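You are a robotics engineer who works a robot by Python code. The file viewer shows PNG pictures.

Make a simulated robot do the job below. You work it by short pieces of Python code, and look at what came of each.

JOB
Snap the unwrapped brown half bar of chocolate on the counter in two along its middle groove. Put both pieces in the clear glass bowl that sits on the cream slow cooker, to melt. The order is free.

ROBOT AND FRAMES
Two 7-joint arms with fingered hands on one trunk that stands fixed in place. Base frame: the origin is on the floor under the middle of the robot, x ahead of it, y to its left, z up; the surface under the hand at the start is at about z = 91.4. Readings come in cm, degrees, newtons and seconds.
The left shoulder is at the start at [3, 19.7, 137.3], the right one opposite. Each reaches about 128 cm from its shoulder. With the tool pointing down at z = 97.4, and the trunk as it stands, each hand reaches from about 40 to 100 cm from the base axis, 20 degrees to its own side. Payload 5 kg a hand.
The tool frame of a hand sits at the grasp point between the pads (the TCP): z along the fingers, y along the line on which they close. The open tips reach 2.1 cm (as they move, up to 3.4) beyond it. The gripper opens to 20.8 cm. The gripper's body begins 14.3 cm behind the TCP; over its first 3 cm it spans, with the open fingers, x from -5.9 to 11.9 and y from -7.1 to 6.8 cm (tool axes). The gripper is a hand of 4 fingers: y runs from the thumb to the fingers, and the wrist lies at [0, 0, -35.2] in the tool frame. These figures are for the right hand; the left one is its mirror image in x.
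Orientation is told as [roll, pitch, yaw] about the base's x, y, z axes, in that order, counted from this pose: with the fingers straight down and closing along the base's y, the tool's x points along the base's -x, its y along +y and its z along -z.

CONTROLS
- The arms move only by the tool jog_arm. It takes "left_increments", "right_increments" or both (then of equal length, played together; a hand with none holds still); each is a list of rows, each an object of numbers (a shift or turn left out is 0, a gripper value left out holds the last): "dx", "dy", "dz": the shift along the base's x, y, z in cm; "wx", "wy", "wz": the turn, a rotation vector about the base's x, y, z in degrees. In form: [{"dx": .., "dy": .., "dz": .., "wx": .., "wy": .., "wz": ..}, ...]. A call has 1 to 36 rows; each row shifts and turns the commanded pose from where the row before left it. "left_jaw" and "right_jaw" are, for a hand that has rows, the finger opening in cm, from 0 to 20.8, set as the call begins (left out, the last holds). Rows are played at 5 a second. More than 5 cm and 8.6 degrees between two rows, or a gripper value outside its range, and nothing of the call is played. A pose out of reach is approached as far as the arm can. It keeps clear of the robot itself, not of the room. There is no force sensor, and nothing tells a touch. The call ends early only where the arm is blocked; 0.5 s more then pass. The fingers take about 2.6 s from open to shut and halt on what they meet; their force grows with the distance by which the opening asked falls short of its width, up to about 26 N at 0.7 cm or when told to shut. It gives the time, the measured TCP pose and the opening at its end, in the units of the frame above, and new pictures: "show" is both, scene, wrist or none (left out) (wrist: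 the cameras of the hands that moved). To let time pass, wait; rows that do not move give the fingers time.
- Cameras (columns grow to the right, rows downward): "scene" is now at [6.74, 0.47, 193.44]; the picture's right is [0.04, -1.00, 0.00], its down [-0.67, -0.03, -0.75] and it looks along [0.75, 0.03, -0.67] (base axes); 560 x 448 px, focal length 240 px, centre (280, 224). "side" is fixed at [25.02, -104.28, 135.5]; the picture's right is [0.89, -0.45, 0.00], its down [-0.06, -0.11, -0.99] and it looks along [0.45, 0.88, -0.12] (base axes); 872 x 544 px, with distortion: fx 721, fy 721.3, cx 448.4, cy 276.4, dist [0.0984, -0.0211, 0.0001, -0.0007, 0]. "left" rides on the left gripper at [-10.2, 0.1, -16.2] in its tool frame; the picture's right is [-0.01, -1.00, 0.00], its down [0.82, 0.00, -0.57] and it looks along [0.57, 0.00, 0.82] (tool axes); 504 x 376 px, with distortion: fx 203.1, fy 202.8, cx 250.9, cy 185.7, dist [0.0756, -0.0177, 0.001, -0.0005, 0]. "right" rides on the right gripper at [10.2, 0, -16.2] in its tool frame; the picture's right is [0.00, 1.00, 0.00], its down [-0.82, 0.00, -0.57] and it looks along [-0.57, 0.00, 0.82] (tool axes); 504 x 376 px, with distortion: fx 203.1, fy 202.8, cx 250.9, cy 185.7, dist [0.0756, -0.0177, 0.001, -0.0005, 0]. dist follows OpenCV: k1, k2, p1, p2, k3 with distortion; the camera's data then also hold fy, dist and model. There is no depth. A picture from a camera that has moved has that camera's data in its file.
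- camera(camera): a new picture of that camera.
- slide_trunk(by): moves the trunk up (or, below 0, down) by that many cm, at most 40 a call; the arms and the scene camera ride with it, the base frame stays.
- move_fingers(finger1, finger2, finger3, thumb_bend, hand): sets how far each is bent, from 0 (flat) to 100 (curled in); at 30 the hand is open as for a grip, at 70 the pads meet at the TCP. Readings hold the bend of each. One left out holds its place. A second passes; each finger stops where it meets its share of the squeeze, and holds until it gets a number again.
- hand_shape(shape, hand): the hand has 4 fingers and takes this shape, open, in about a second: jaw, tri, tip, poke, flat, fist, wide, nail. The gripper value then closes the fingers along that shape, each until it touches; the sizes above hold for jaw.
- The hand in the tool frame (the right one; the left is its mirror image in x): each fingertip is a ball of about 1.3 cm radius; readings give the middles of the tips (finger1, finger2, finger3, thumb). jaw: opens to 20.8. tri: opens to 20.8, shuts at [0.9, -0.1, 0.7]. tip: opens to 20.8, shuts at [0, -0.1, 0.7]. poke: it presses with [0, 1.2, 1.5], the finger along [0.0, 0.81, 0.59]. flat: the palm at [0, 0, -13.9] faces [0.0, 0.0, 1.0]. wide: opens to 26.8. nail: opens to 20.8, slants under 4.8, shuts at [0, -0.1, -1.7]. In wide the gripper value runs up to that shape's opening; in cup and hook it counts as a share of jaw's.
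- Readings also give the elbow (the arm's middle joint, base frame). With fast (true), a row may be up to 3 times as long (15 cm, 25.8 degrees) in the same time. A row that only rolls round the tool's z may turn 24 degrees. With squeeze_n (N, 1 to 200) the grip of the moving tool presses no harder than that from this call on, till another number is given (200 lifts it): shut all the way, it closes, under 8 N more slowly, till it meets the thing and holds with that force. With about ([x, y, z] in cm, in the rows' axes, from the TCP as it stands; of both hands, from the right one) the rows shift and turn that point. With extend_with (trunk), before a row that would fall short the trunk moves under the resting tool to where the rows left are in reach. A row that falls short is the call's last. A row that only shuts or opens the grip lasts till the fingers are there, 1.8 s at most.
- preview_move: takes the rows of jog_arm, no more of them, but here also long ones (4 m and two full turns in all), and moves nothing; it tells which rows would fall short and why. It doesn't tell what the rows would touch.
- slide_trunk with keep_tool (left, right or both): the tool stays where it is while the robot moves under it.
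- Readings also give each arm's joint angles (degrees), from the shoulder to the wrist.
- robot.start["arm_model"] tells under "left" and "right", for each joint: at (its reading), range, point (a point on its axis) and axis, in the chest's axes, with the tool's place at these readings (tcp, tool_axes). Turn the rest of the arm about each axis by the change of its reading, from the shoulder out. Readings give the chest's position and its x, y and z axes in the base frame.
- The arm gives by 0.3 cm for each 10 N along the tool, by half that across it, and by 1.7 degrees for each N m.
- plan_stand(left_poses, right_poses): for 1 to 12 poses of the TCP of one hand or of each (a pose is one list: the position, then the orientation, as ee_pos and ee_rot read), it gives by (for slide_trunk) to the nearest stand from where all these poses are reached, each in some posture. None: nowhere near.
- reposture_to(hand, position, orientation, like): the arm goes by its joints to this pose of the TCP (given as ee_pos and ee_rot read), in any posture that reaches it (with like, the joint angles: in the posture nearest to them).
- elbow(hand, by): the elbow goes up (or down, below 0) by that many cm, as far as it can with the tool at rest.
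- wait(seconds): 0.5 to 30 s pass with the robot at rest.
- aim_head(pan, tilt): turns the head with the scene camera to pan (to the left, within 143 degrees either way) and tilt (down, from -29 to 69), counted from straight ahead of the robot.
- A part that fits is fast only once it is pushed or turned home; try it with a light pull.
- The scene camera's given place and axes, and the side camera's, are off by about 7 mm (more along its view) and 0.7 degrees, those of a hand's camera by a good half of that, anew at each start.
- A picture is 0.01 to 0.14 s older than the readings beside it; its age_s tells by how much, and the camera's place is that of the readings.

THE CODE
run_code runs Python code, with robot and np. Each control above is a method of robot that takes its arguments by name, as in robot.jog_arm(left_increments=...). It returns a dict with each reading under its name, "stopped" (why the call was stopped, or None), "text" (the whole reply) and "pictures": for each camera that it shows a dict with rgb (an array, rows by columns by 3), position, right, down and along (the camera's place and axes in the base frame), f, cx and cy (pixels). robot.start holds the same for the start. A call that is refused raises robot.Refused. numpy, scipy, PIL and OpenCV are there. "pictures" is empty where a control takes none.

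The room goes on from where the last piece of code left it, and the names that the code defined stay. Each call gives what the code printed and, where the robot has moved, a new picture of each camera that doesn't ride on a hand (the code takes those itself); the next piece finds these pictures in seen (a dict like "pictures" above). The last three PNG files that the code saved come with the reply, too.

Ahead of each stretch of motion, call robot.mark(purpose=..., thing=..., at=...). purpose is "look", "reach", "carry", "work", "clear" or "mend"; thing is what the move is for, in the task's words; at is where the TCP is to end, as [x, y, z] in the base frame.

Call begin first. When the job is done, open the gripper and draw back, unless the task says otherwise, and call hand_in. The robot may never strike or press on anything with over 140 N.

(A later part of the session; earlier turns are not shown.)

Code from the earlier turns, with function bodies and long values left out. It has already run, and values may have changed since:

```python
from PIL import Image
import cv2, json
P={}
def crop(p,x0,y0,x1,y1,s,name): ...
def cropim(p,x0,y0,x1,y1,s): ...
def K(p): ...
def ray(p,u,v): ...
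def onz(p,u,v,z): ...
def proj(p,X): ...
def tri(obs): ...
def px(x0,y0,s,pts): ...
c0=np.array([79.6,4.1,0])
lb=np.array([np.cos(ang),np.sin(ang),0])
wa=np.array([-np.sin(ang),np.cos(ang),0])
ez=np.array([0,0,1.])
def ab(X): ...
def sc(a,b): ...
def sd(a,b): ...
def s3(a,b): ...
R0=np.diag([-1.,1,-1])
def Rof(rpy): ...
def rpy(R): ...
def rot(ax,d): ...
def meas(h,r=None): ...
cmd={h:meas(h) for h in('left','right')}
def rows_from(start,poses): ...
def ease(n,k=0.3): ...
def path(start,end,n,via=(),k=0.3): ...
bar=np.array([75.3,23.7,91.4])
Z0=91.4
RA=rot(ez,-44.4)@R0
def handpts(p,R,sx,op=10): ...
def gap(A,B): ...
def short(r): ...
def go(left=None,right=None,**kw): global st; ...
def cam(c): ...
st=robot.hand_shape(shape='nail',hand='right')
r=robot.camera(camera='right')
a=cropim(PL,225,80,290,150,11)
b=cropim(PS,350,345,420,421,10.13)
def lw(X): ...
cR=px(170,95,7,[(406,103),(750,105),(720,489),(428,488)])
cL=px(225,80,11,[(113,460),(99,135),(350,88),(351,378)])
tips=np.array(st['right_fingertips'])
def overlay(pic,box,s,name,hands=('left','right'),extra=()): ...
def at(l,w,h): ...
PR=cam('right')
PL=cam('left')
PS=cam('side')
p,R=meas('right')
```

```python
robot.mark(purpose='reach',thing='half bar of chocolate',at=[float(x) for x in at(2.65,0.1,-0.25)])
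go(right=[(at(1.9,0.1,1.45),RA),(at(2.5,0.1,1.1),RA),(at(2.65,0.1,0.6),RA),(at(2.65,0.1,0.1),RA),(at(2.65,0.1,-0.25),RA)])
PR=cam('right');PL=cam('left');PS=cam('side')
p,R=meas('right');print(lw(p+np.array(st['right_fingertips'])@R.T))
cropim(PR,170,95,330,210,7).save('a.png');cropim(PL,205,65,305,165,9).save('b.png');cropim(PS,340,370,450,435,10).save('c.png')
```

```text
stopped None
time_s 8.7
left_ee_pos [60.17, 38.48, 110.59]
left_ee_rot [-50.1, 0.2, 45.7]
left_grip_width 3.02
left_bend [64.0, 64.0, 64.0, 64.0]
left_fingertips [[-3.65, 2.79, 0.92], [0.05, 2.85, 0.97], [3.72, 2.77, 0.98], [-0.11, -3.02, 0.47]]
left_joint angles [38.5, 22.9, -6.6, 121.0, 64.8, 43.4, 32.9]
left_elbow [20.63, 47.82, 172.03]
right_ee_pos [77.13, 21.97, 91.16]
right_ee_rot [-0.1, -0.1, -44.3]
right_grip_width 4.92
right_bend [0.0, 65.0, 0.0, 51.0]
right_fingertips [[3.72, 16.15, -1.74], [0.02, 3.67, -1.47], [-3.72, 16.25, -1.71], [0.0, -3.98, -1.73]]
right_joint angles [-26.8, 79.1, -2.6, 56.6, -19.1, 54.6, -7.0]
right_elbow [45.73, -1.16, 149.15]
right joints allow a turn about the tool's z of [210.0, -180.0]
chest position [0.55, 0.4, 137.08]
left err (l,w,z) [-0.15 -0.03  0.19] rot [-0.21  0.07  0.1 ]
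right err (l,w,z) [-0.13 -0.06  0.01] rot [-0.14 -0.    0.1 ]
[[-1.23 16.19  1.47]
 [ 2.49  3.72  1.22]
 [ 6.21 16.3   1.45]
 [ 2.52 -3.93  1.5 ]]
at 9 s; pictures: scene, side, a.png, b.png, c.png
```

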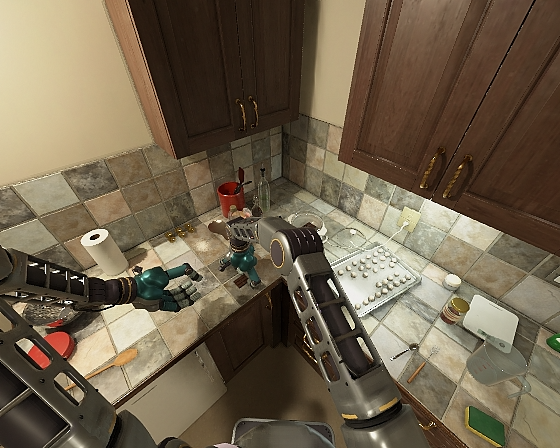

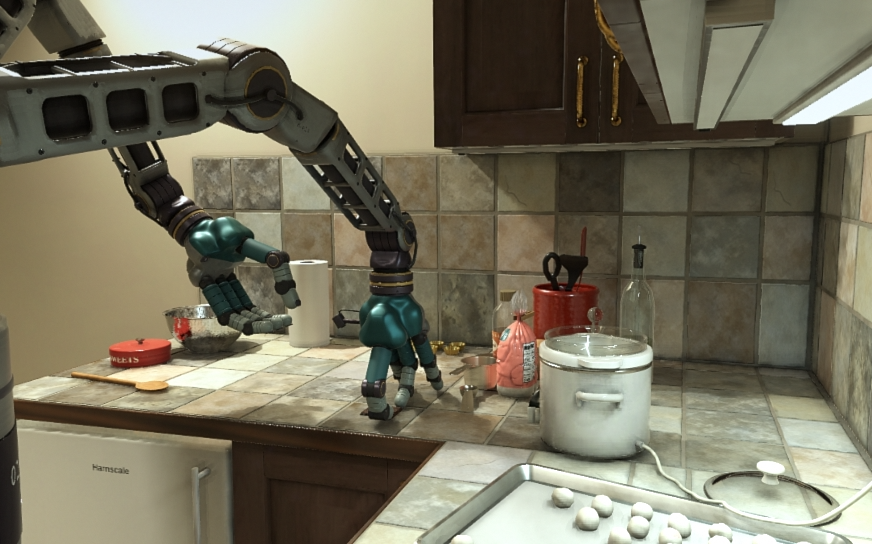

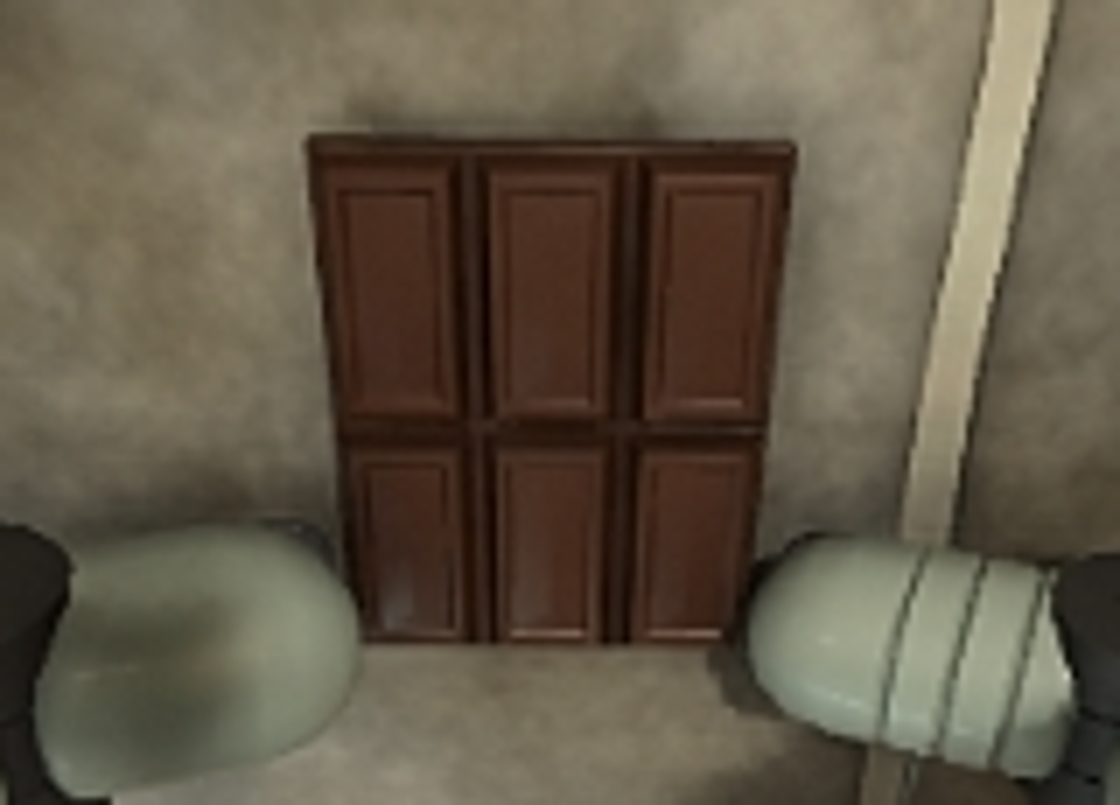

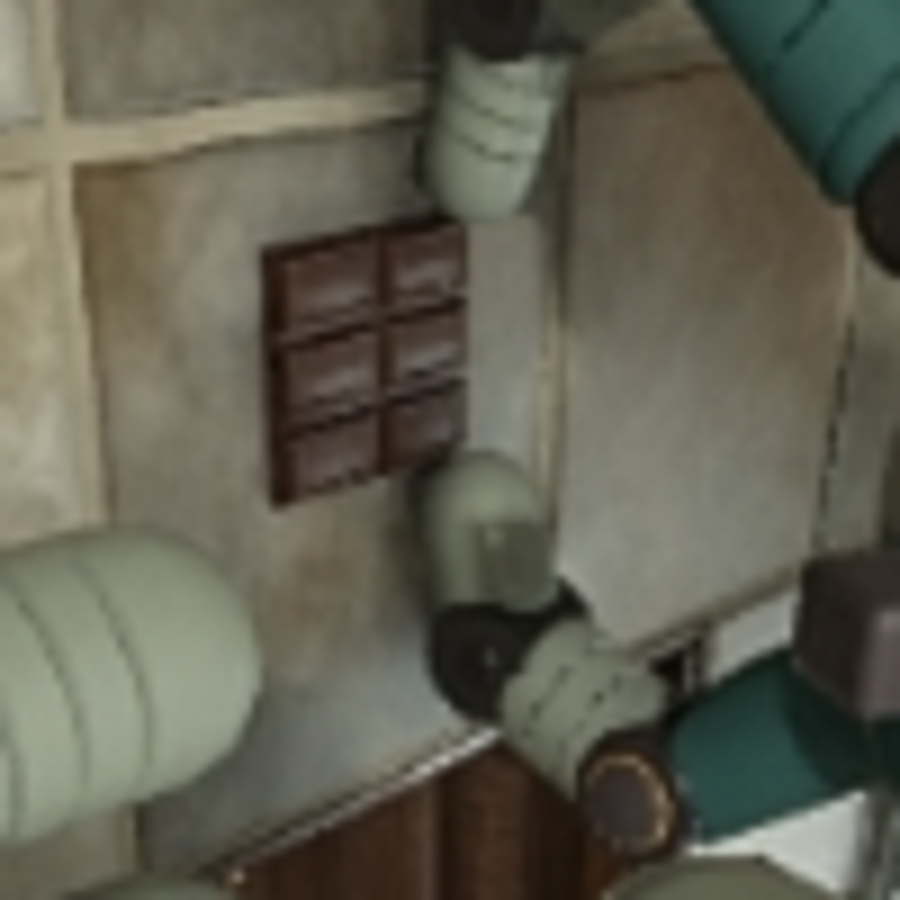

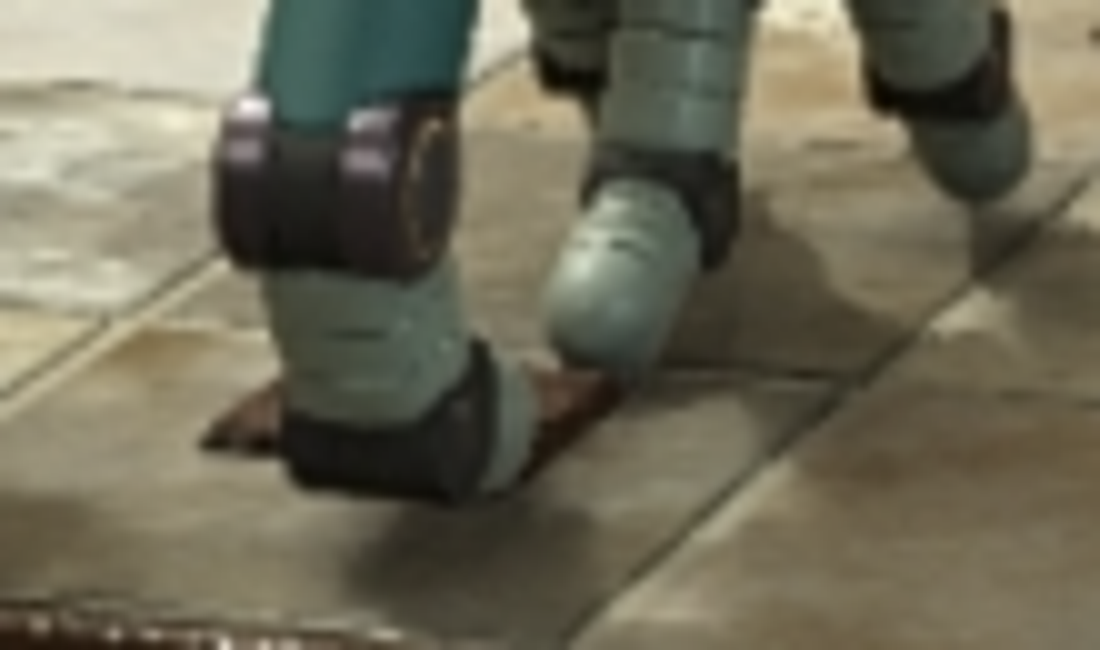

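```python
go(right=[(at(2.7,0.1,-0.55),RA)])
p,R=meas('right');print(lw(p+np.array(st['right_fingertips'])@R.T))
e=(p-cmd['right'][0])[2]
if e>0.07:
    go(right=[cmd['right']],right_jaw=0,squeeze_n=6)
    p,R=meas('right');print(lw(p+np.array(st['right_fingertips'])@R.T))
PR=cam('right');PL=cam('left');PS=cam('side')
cropim(PR,170,95,330,210,7).save('a.png');cropim(PL,205,65,305,165,9).save('b.png');cropim(PS,340,370,450,435,10).save('c.png')
```

```text
stopped None
time_s 9.3
left_ee_pos [60.13, 38.49, 110.59]
left_ee_rot [-50.1, 0.2, 45.7]
left_grip_width 3.02
left_bend [64.0, 64.0, 64.0, 64.0]
left_fingertips [[-3.65, 2.79, 0.92], [0.05, 2.85, 0.97], [3.72, 2.77, 0.98], [-0.11, -3.02, 0.47]]
left_joint angles [38.5, 23.0, -6.6, 120.9, 64.8, 43.4, 32.9]
left_elbow [20.63, 47.82, 172.03]
right_ee_pos [77.29, 21.92, 91.21]
right_ee_rot [0.0, -0.2, -44.3]
right_grip_width 4.87
right_bend [0.0, 65.0, 0.0, 51.0]
right_fingertips [[3.72, 16.15, -1.74], [0.03, 3.66, -1.51], [-3.72, 16.25, -1.71], [0.0, -3.98, -1.73]]
right_joint angles [-26.7, 79.2, -2.6, 56.5, -19.2, 54.4, -7.1]
right_elbow [46.15, -1.18, 149.13]
right joints allow a turn about the tool's z of [210.0, -180.0]
chest position [0.48, 0.39, 137.08]
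left err (l,w,z) [-0.19 -0.05  0.19] rot [-0.21  0.07  0.1 ]
right err (l,w,z) [-0.03  0.02  0.36] rot [-0.14 -0.14  0.1 ]
[[-1.09 16.26  1.54]
 [ 2.63  3.78  1.32]
 [ 6.35 16.38  1.53]
 [ 2.67 -3.86  1.54]]
stopped None
time_s 10.0
left_ee_pos [60.17, 38.49, 110.58]
left_ee_rot [-50.1, 0.2, 45.7]
left_grip_width 3.02
left_bend [64.0, 64.0, 64.0, 64.0]
left_fingertips [[-3.65, 2.79, 0.92], [0.05, 2.85, 0.97], [3.72, 2.77, 0.98], [-0.11, -3.02, 0.47]]
left_joint angles [38.5, 23.0, -6.6, 120.9, 64.8, 43.4, 33.0]
left_elbow [20.63, 47.82, 172.03]
right_ee_pos [77.35, 21.99, 91.05]
right_ee_rot [0.0, -0.2, -44.3]
right_grip_width 4.6
right_bend [2.0, 66.0, 2.0, 51.0]
right_fingertips [[3.74, 15.93, -1.55], [0.02, 3.56, -1.66], [-3.69, 15.85, -1.42], [0.08, -3.92, -1.79]]
right_joint angles [-26.7, 79.3, -2.6, 56.5, -19.2, 54.4, -7.1]
right_elbow [45.99, -1.36, 148.93]
right joints allow a turn about the tool's z of [210.0, -180.0]
chest position [0.52, 0.4, 137.07]
left err (l,w,z) [-0.16 -0.02  0.18] rot [-0.21  0.07  0.1 ]
right err (l,w,z) [-0.04  0.11  0.2 ] rot [-0.14 -0.14  0.1 ]
[[-1.11 16.14  1.19]
 [ 2.63  3.77  1.31]
 [ 6.32 16.07  1.08]
 [ 2.58 -3.71  1.44]]
at 10 s; pictures: scene, side, a.png, b.png, c.png
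```

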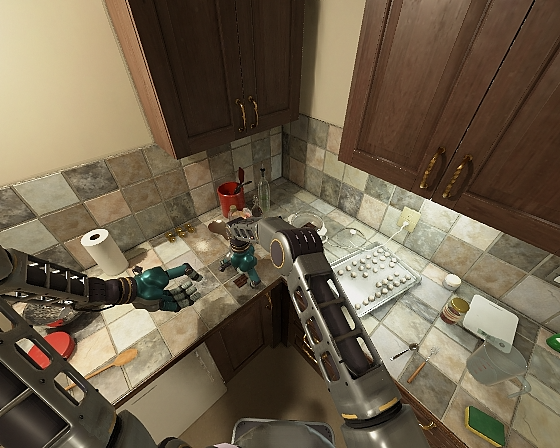

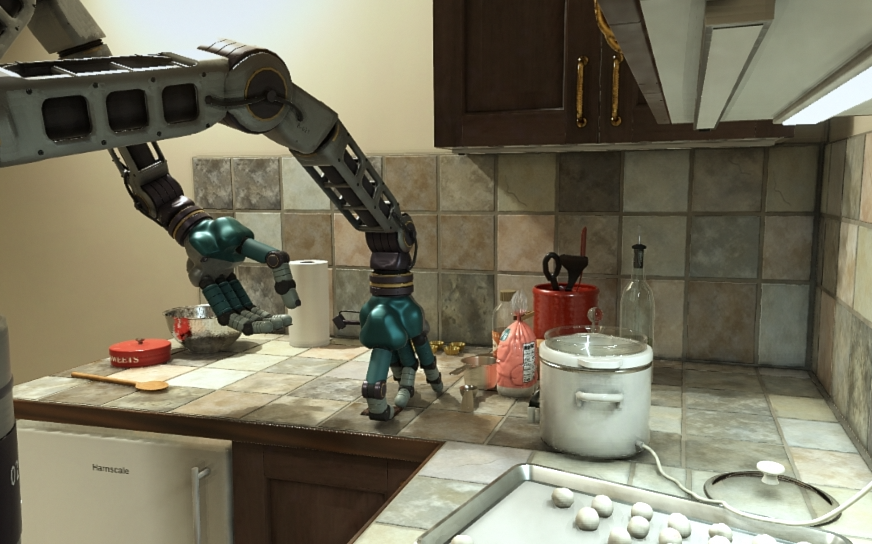

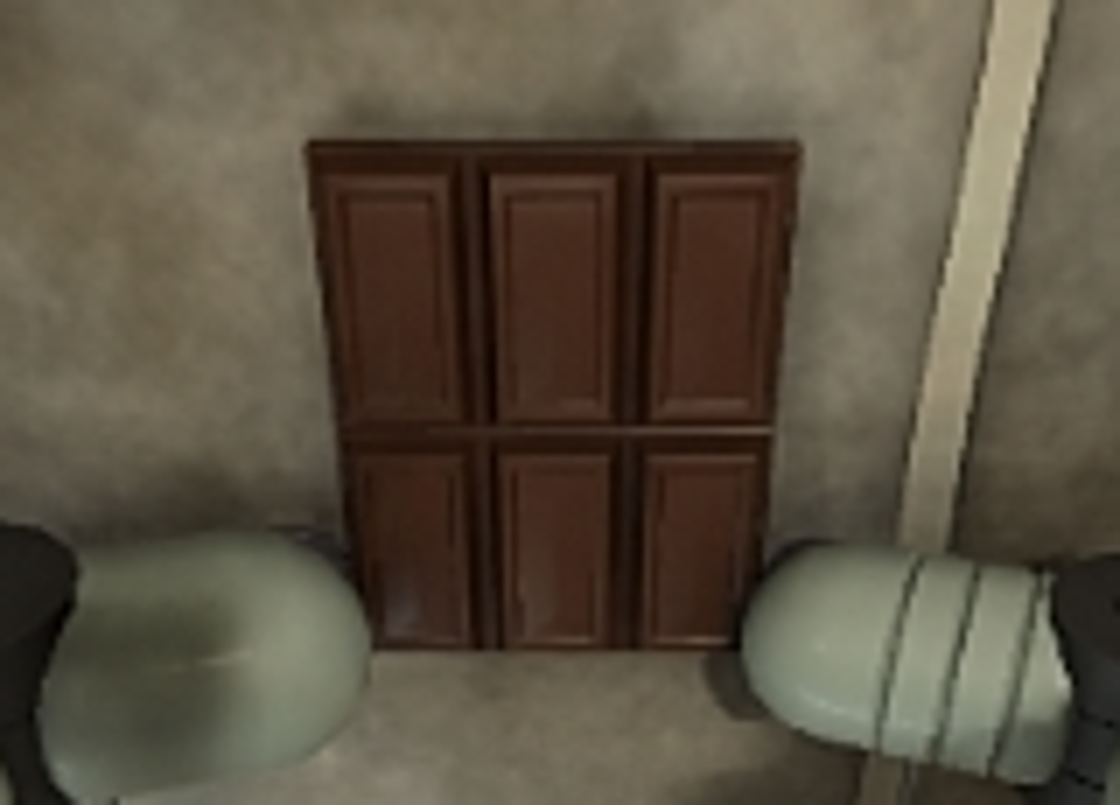

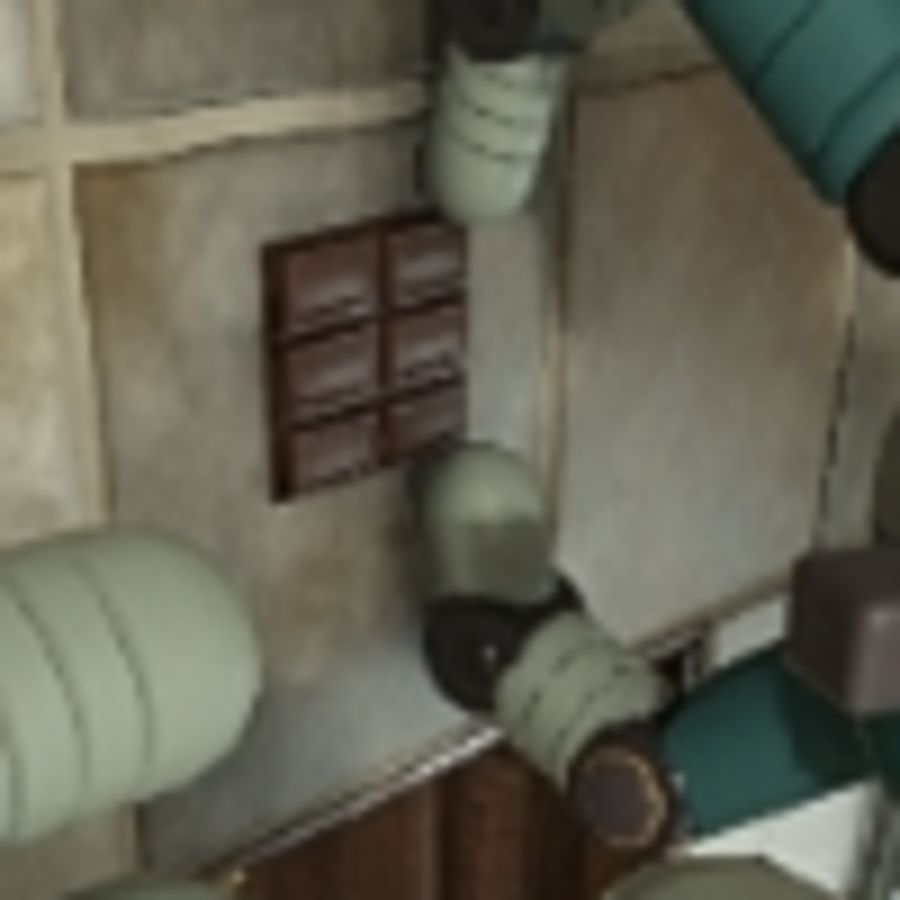

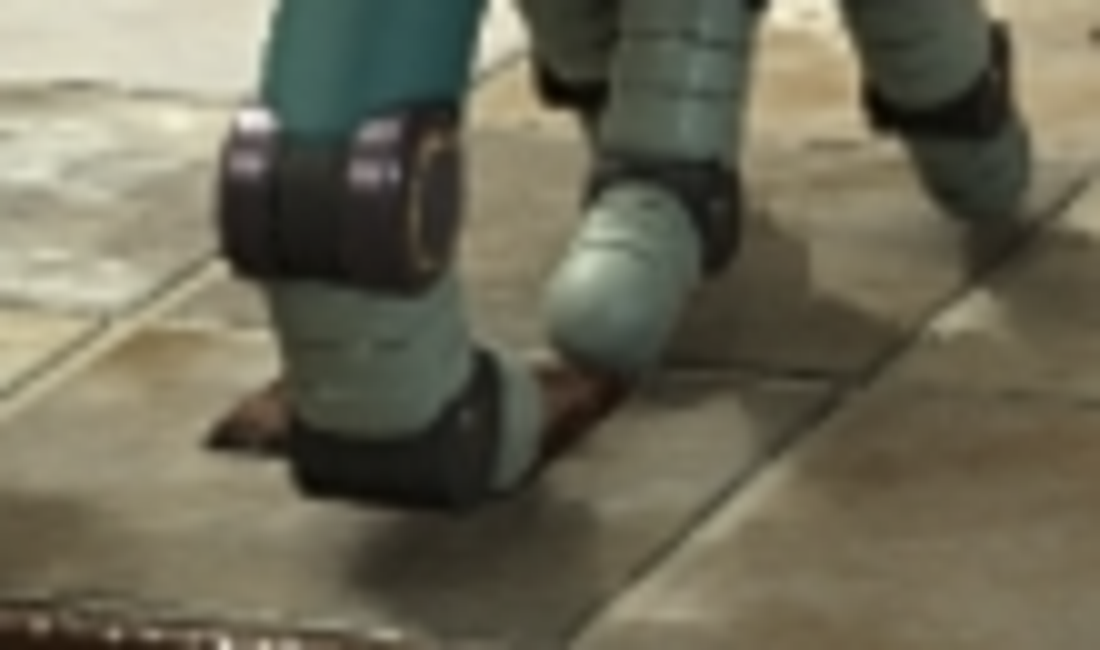

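```python
def ab2X(a,b,z): return c0+a*wa+b*lb+z*ez
robot.mark(purpose='carry',thing='half bar of chocolate',at=[float(x) for x in ab2X(-15,2.0,91.1)])
go(right=[(at(2.7,0.1,h),RA) for h in(0.1,0.9,1.7,2.4)])
PR=cam('right');PL=cam('left');PS=cam('side')
cropim(PR,170,95,330,210,7).save('a.png');cropim(PL,205,65,305,165,9).save('b.png');cropim(PS,340,360,450,435,10).save('c.png')
```

```text
stopped None
time_s 11.3
left_ee_pos [60.17, 38.48, 110.58]
left_ee_rot [-50.1, 0.2, 45.7]
left_grip_width 3.02
left_bend [64.0, 64.0, 64.0, 64.0]
left_fingertips [[-3.65, 2.79, 0.92], [0.05, 2.85, 0.97], [3.72, 2.77, 0.98], [-0.11, -3.02, 0.47]]
left_joint angles [38.5, 23.0, -6.6, 121.0, 64.8, 43.5, 32.9]
left_elbow [20.63, 47.82, 172.03]
right_ee_pos [77.19, 21.94, 94.05]
right_ee_rot [-0.1, -0.2, -44.3]
right_grip_width 4.3
right_bend [14.0, 66.0, 20.0, 52.0]
right_fingertips [[3.66, 13.95, -0.2], [-0.02, 3.47, -1.48], [-3.68, 13.3, 0.32], [-0.02, -3.81, -1.82]]
right_joint angles [-27.4, 77.0, -2.4, 57.5, -19.0, 56.0, -7.0]
right_elbow [45.08, -1.88, 150.74]
right joints allow a turn about the tool's z of [210.0, -180.0]
chest position [0.56, 0.39, 137.07]
left err (l,w,z) [-0.15 -0.03  0.18] rot [-0.21  0.07  0.1 ]
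right err (l,w,z) [-0.12 -0.04  0.25] rot [-0.21 -0.07  0.1 ]
at 11 s; pictures: scene, side, a.png, b.png, c.png
```

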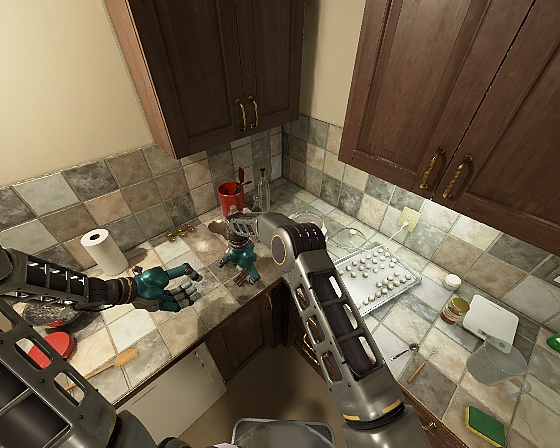

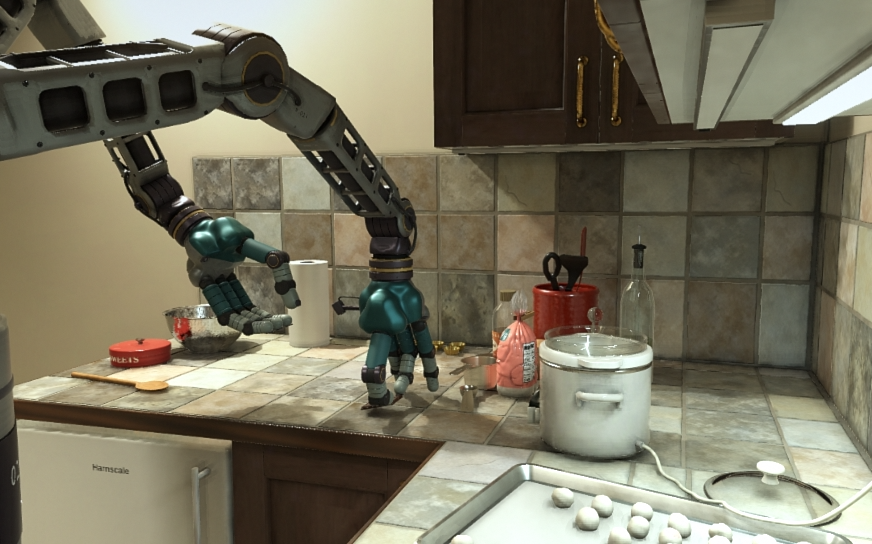

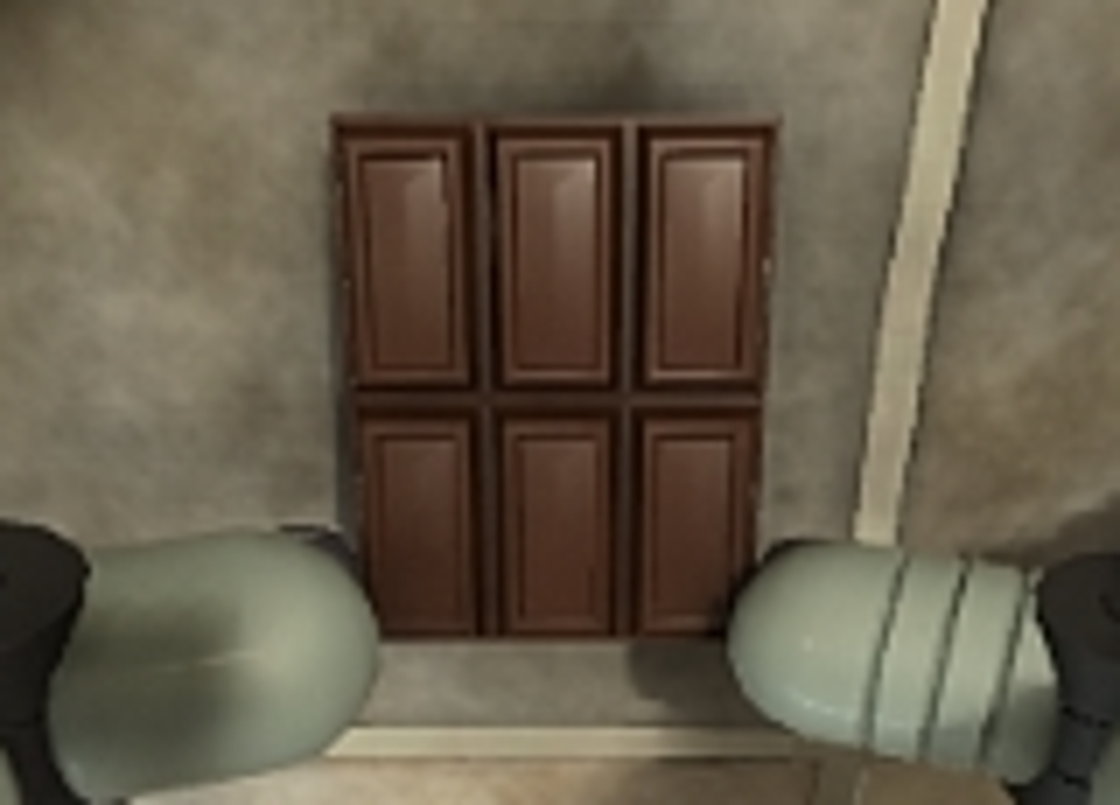

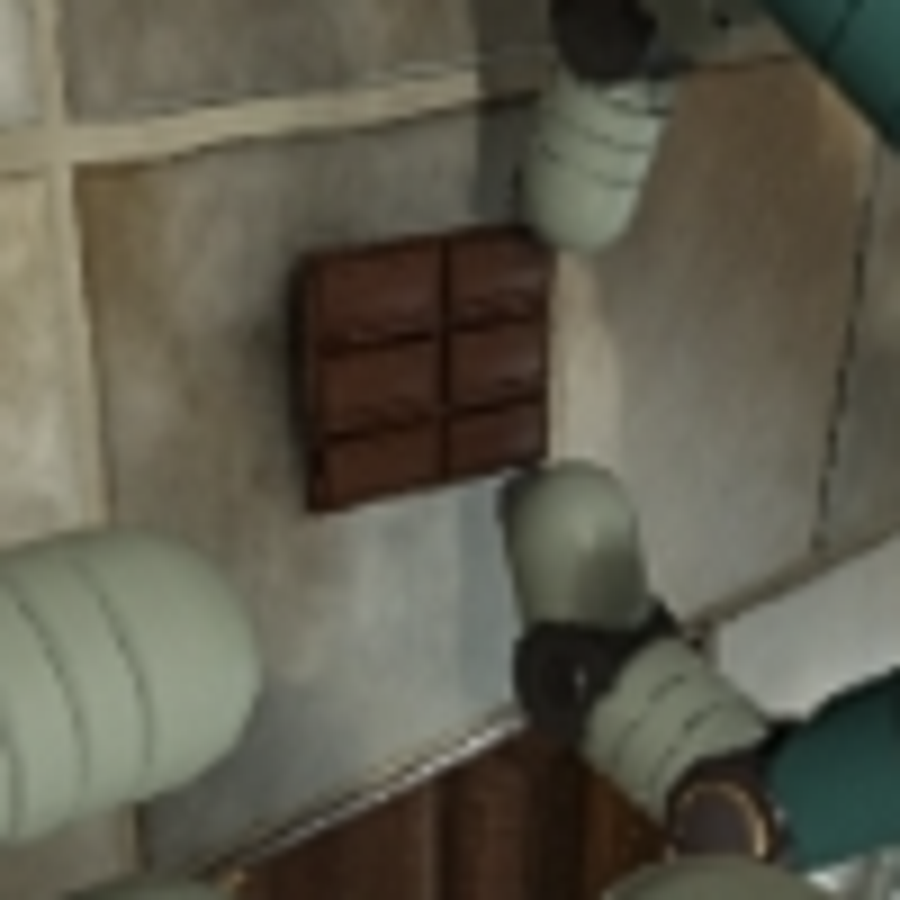

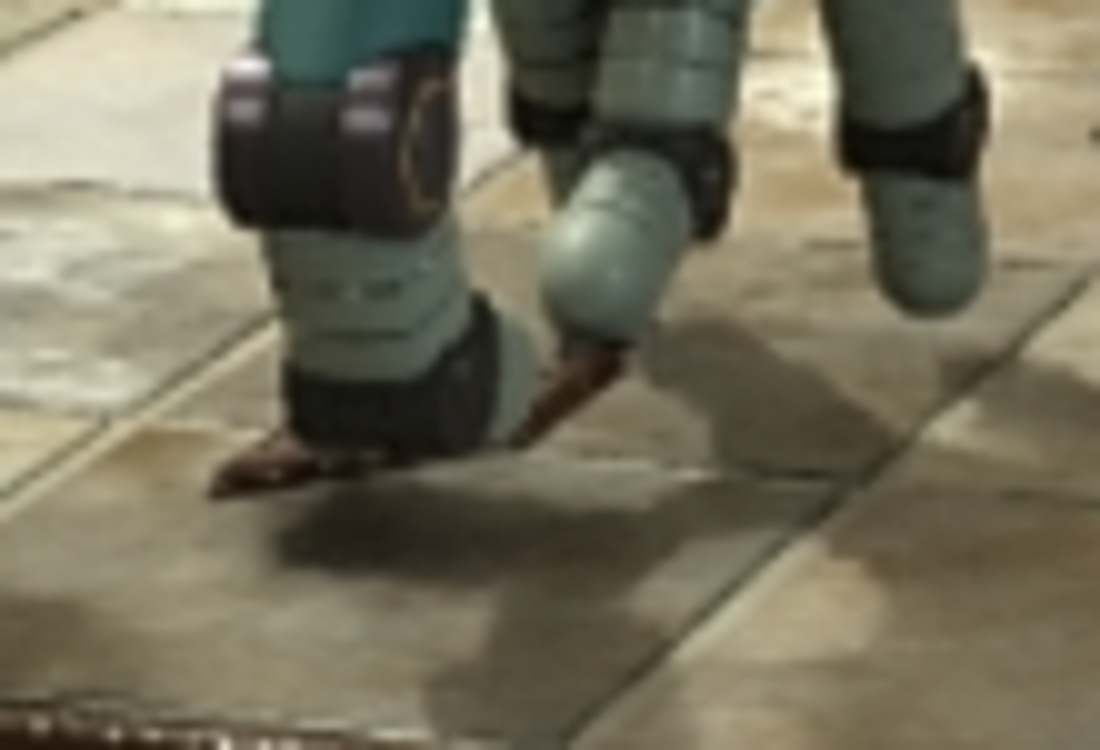

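```python
PR2=cam('right');PL2=cam('left');PS2=cam('side')
cropim(PR2,100,60,504,300,2.8).save('a.png');cropim(PL2,205,65,305,165,9).save('b.png');cropim(PS2,340,360,450,435,10).save('c.png')
cR=px(170,95,7,[(331,115),(781,119)]);cL=px(205,65,9,[(311,512),(303,256)])
for i in range(2): X,e=tri([(PR,*cR[i]),(PL,*cL[i])]);print(lw(X),e)
cR=px(170,95,7,[(352,396),(768,398)]);cL=px(205,65,9,[(444,484),(444,236)])
for i in range(2): X,e=tri([(PR,*cR[i]),(PL,*cL[i])]);print(lw(X),e)
p,R=meas('right');print(lw(p),lw(p+np.array(st['right_fingertips'])@R.T))
```

```text
[-2.91 -2.9   0.91] [0.14 0.14]
[-2.95  2.45  1.03] [0.22 0.22]
[ 0.1  -2.71  2.34] [0.1 0.1]
[0.13 2.49 2.27] [0.13 0.13]
[2.58 0.06 2.65] [[-1.1  14.01  2.81]
 [ 2.59  3.54  4.12]
 [ 6.24 13.37  2.32]
 [ 2.6  -3.74  4.48]]
at 11 s; pictures: a.png, b.png, c.png
```

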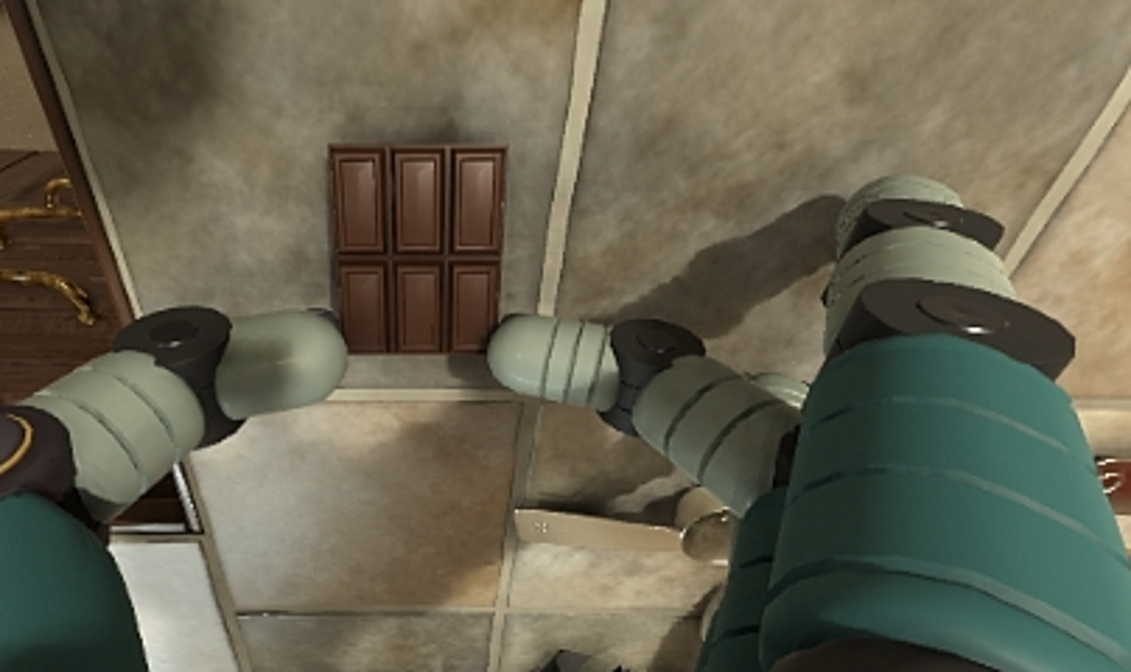

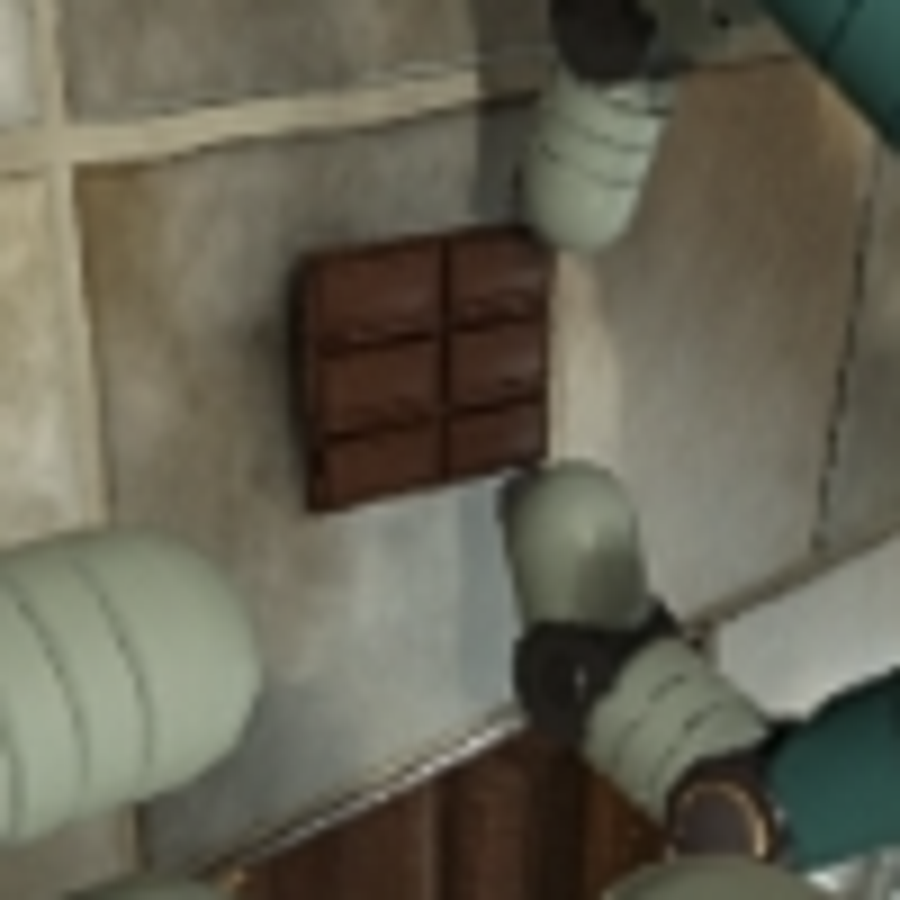

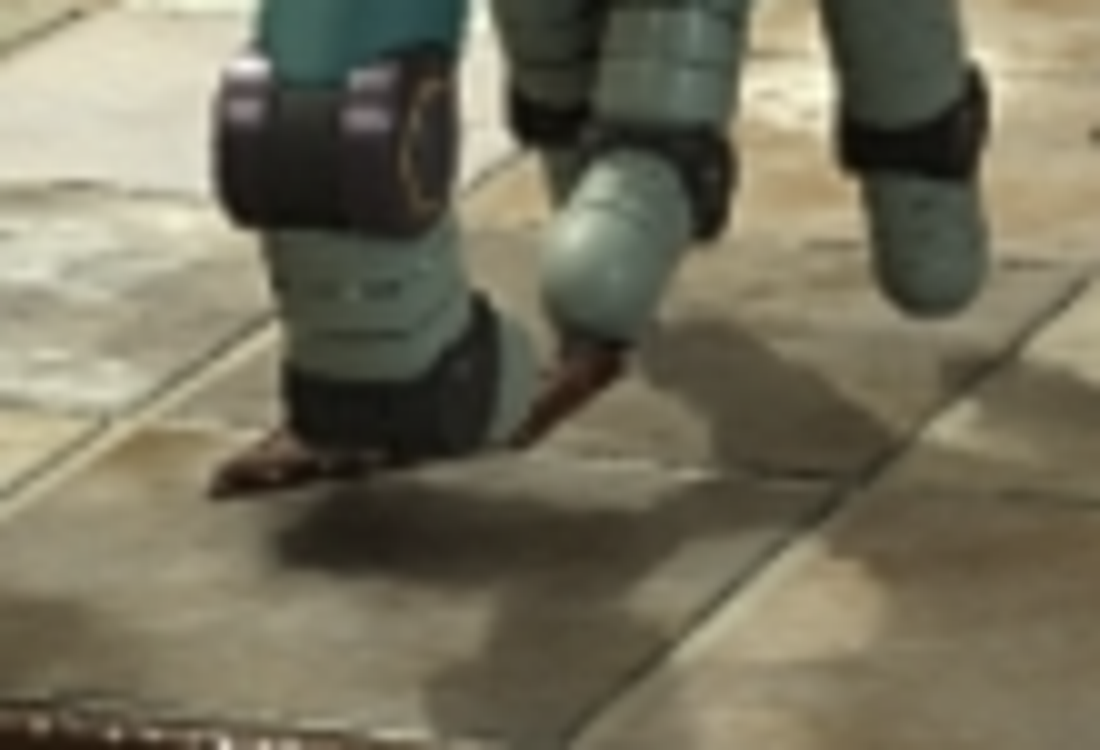

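```python
from scipy.optimize import least_squares
W=2.7;H=3.42
def fitbar(pic,obs,x0,R_=None):
    # obs: list of (model point [l,w,n], (u,v), mask); pose = groove centre (l,w,h), pitch about w, yaw
    def pose(x): return bar+x[0]*lb+x[1]*wa+x[2]*ez, rot(ez,x[4]+1e-9)@rot(wa,x[3]+1e-9)@np.stack([lb,wa,ez],1)
    def f(x):
        p,R=pose(x);return np.concatenate([(proj(pic,p+R@np.array(m))[0]-np.array(uv)-[2.1,-0.7])*np.array(k) for m,uv,k in obs])
    s=least_squares(f,x0);return s.x,s.fun,pose(s.x)
q=px(170,95,7,[(331,117),(781,121),(352,397),(768,399),(557,636)])
obs=list(zip([(-H,-W,0),(-H,W,0),(0,-W,0),(0,W,0),(H,0,0)],q,[(1,1)]*4+[(0,1)]))
x,res,(gp,gR)=fitbar(PR,obs,[0,0,2,-15,0]);print('groove',x,res)
print('at pinch',lw(gp+gR@np.array([2.3,0,0])),'tcp',lw(meas('right')[0]))
# left hand knuckles from the side picture, in its tool frame
pL,RL=meas('left')
def onplane(pic,uv,p0,n): o,w=ray(pic,*uv);return o+w*((p0-o)@n)/(w@n)
for nm,q,xx in[('thumb MCP',(650,345),1.7),('thumb IP',(712,540),1.5),('thumb tip',(782,635),0),('f3 PIP',(305,760),5.2),('f3 DIP',(468,828),5.1),('f3 tip',(598,815),3.7)]:
    X=onplane(PS,px(180,210,7,[q])[0],pL+RL[:,0]*xx,RL[:,0]);print(nm,RL.T@(X-pL))
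print('tray',[ab(onz(P['scene'],*sc(*q),93.7)) for q in[(715,540),(830,690),(940,818)]],[ab(onz(P['right'],(a-756)/1.5,b/1.5,93.7)) for a,b in[(1153,212),(1110,140),(1070,73)]])
cropim(PR,0,60,200,376,3).save('a.png')
```

```text
groove [ 0.47  0.13  1.59 -9.93 -0.17] [ 0.23  0.15  0.35 -0.37 -0.09  0.24 -0.55  0.01  0.   -0.01]
at pinch [2.73 0.13 1.99] tcp [2.58 0.06 2.65]
thumb MCP [ 1.7  -7.66 -7.45]
thumb IP [ 1.5  -4.52 -2.67]
thumb tip [-0.   -3.13  0.14]
f3 PIP [ 5.2   7.14 -6.96]
f3 DIP [ 5.1   5.19 -2.  ]
f3 tip [3.7  2.9  0.29]
tray [array([-11.26,  17.34,  93.7 ]), array([-26.83,  12.71,  93.7 ]), array([-38.7 ,   9.98,  93.7 ])] [array([-11.93,  15.72,  93.7 ]), array([-27.94,  11.6 ,  93.7 ]), array([-39.3 ,   8.73,  93.7 ])]
at 11 s; pictures: a.png
```

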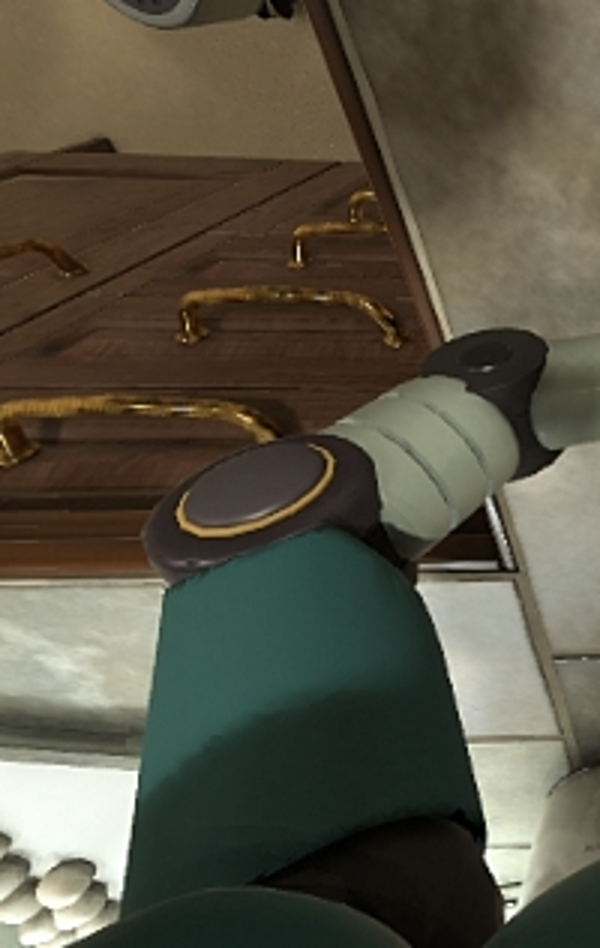

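```python
def RBe(e): return rot(wa,-(90-e))@rot(ez,45.6)@R0
pR,RR=meas('right')
g_t=RR.T@(gp+0.45*ez-pR); gR_t=RR.T@gR      # groove centre and bar axes in the right tool frame
A1=(at(2.7,-1.0,11.0),rot(wa,8)@RA)
g1=A1[0]+A1[1]@g_t; l1=(A1[1]@gR_t)[:,0]
B1=(g1-3.05*l1,RBe(8)); B1pre=(B1[0]-4.0*lb+0.2*ez,RBe(8))
n=12
pa=path(cmd['right'],A1,n,via=[at(2.7,0.1,7)]);pb=path(cmd['left'],B1pre,n,via=[B1pre[0]-9*lb+1.5*ez])
Lp=[((0,-7.7,-7.4),2.1),((0,-4.5,-2.7),1.8),((0,-3,0.5),1.7),((0,7.1,-7),1.8),((0,5.2,-2.0),1.7),((0,2.9,0.9),1.7),((0,-3,-17),5),((0,3,-17),5),((0,0,-35),6.5)]
def clear(a,b):
    camA=a[0]+a[1]@np.array([10.2,0,-16.2])
    return round(float(min(np.linalg.norm(b[0]+b[1]@np.array(q)-camA)-r-2.2 for q,r in Lp)),1), round(float(min((b[0]+b[1]@np.array(q))[2]-r-Z0 for q,r in Lp)),1)
print([clear(a,b) for a,b in zip(pa,pb)],clear(A1,B1))
ra=rows_from(cmd['right'],pa);rb=rows_from(cmd['left'],pb)
print(max(np.linalg.norm([r['wx'],r['wy'],r['wz']]) for r in ra+rb))
A2=(ab2X(-15,1.8,91.1),RA);B2=(ab2X(-15,-3.6,91.7),RBe(5));B3=(ab2X(-15,-3.5,89.7),RBe(-15))
print(robot.preview_move(right_increments=rows_from(cmd['right'],pa+[A1,(A2[0]+3*ez,RA),A2,A2]),left_increments=rows_from(cmd['left'],pb+[B1,(B2[0]+3*ez,B2[1]),B2,B3]))['text'])
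```

```text
[(7.2, 14.0), (6.6, 13.2), (6.0, 12.0), (5.6, 10.5), (5.6, 9.1), (6.1, 7.9), (6.3, 6.7), (6.7, 5.5), (6.8, 4.4), (7.0, 3.7), (7.3, 3.2), (7.5, 3.0)] (5.6, 2.8)
3.495145631067977
every row is in reach
left fingertips at the last pose, as now bent (base frame): [[70.3, -2.7, 87.4], [67.7, -5.3, 87.4], [65.1, -8.0, 87.4], [66.3, -4.0, 93.0]]
right fingertips at the last pose, as now bent (base frame): [[77.3, 4.5, 91.1], [72.7, -5.4, 92.7], [82.0, -1.2, 90.9], [67.6, -10.6, 93.0]]
at 11 s; pictures: scene, side
```

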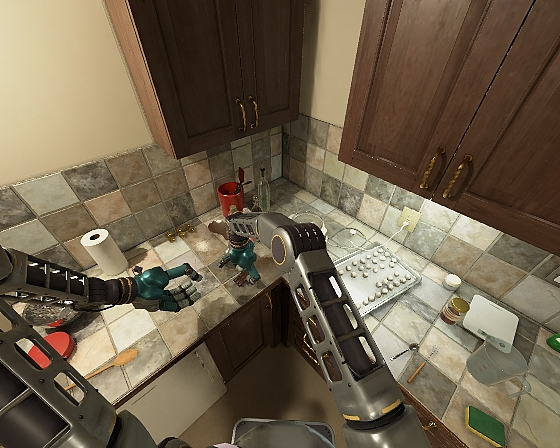

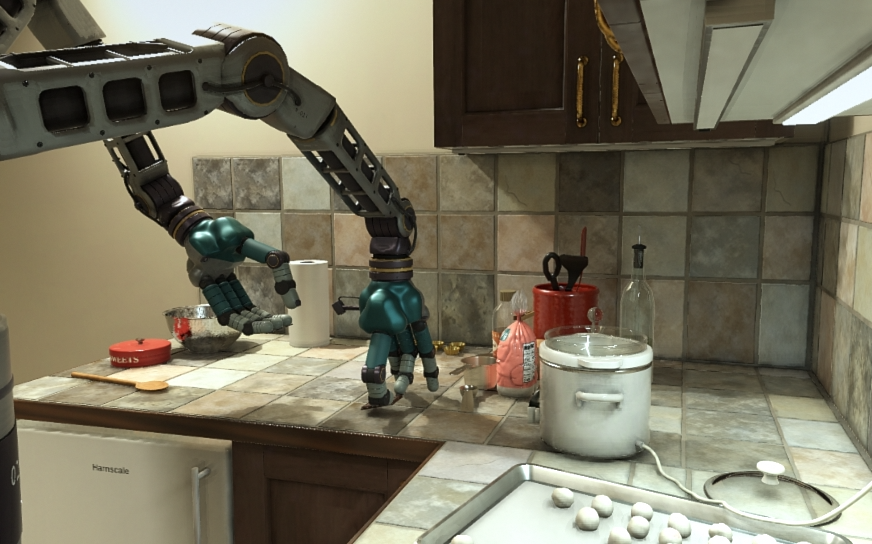

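```python
robot.mark(purpose='reach',thing='free half of the chocolate bar',at=[float(x) for x in B1[0]])
go(left=pb,right=pa)
def snap():
    global PR,PL,PS
    PR=cam('right');PL=cam('left');PS=cam('side')
snap()
def sidecrop(name,X,wd=130,ht=90,s=8):
    u,v=proj(PS,X)[0];box=(int(u-wd/2),int(v-ht/2),int(u-wd/2)+wd,int(v-ht/2)+ht);cropim(PS,*box,s).save(name);print('side box',box,s)
cropim(PR,170,95,330,210,7).save('a.png');overlay(PL,(180,90,340,220),7,'b.png',extra=[g1]);sidecrop('c.png',g1)
```

```text
stopped None
time_s 14.2
left_ee_pos [69.99, 27.67, 102.4]
left_ee_rot [-82.3, 0.1, 45.8]
left_grip_width 3.02
left_bend [64.0, 64.0, 64.0, 64.0]
left_fingertips [[-3.65, 2.79, 0.92], [0.05, 2.85, 0.97], [3.72, 2.77, 0.98], [-0.11, -3.02, 0.47]]
left_joint angles [49.7, 54.8, 6.9, 109.4, 85.9, 63.2, 2.1]
left_elbow [30.5, 57.36, 149.39]
right_ee_pos [76.47, 20.99, 102.49]
right_ee_rot [-0.1, 8.0, -44.4]
right_grip_width 4.3
right_bend [18.0, 66.0, 26.0, 52.0]
right_fingertips [[3.67, 13.44, 0.23], [-0.02, 3.47, -1.48], [-3.66, 12.46, 0.57], [-0.02, -3.81, -1.82]]
right_joint angles [-23.5, 70.7, 2.4, 57.4, -14.5, 63.9, -12.3]
right_elbow [45.68, -6.26, 154.87]
left joints allow a turn about the tool's z of [280.0, -170.0]
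right joints allow a turn about the tool's z of [210.0, -170.0]
chest position [0.63, 0.4, 137.18]
left err (l,w,z) [-0.04  0.03  0.19] rot [-0.28 -0.14  0.2 ]
right err (l,w,z) [ 0.03 -0.12  0.09] rot [-0.07  0.07  0.01]
side box (316, 316, 446, 406) 8
at 14 s; pictures: scene, side, a.png, b.png, c.png
```

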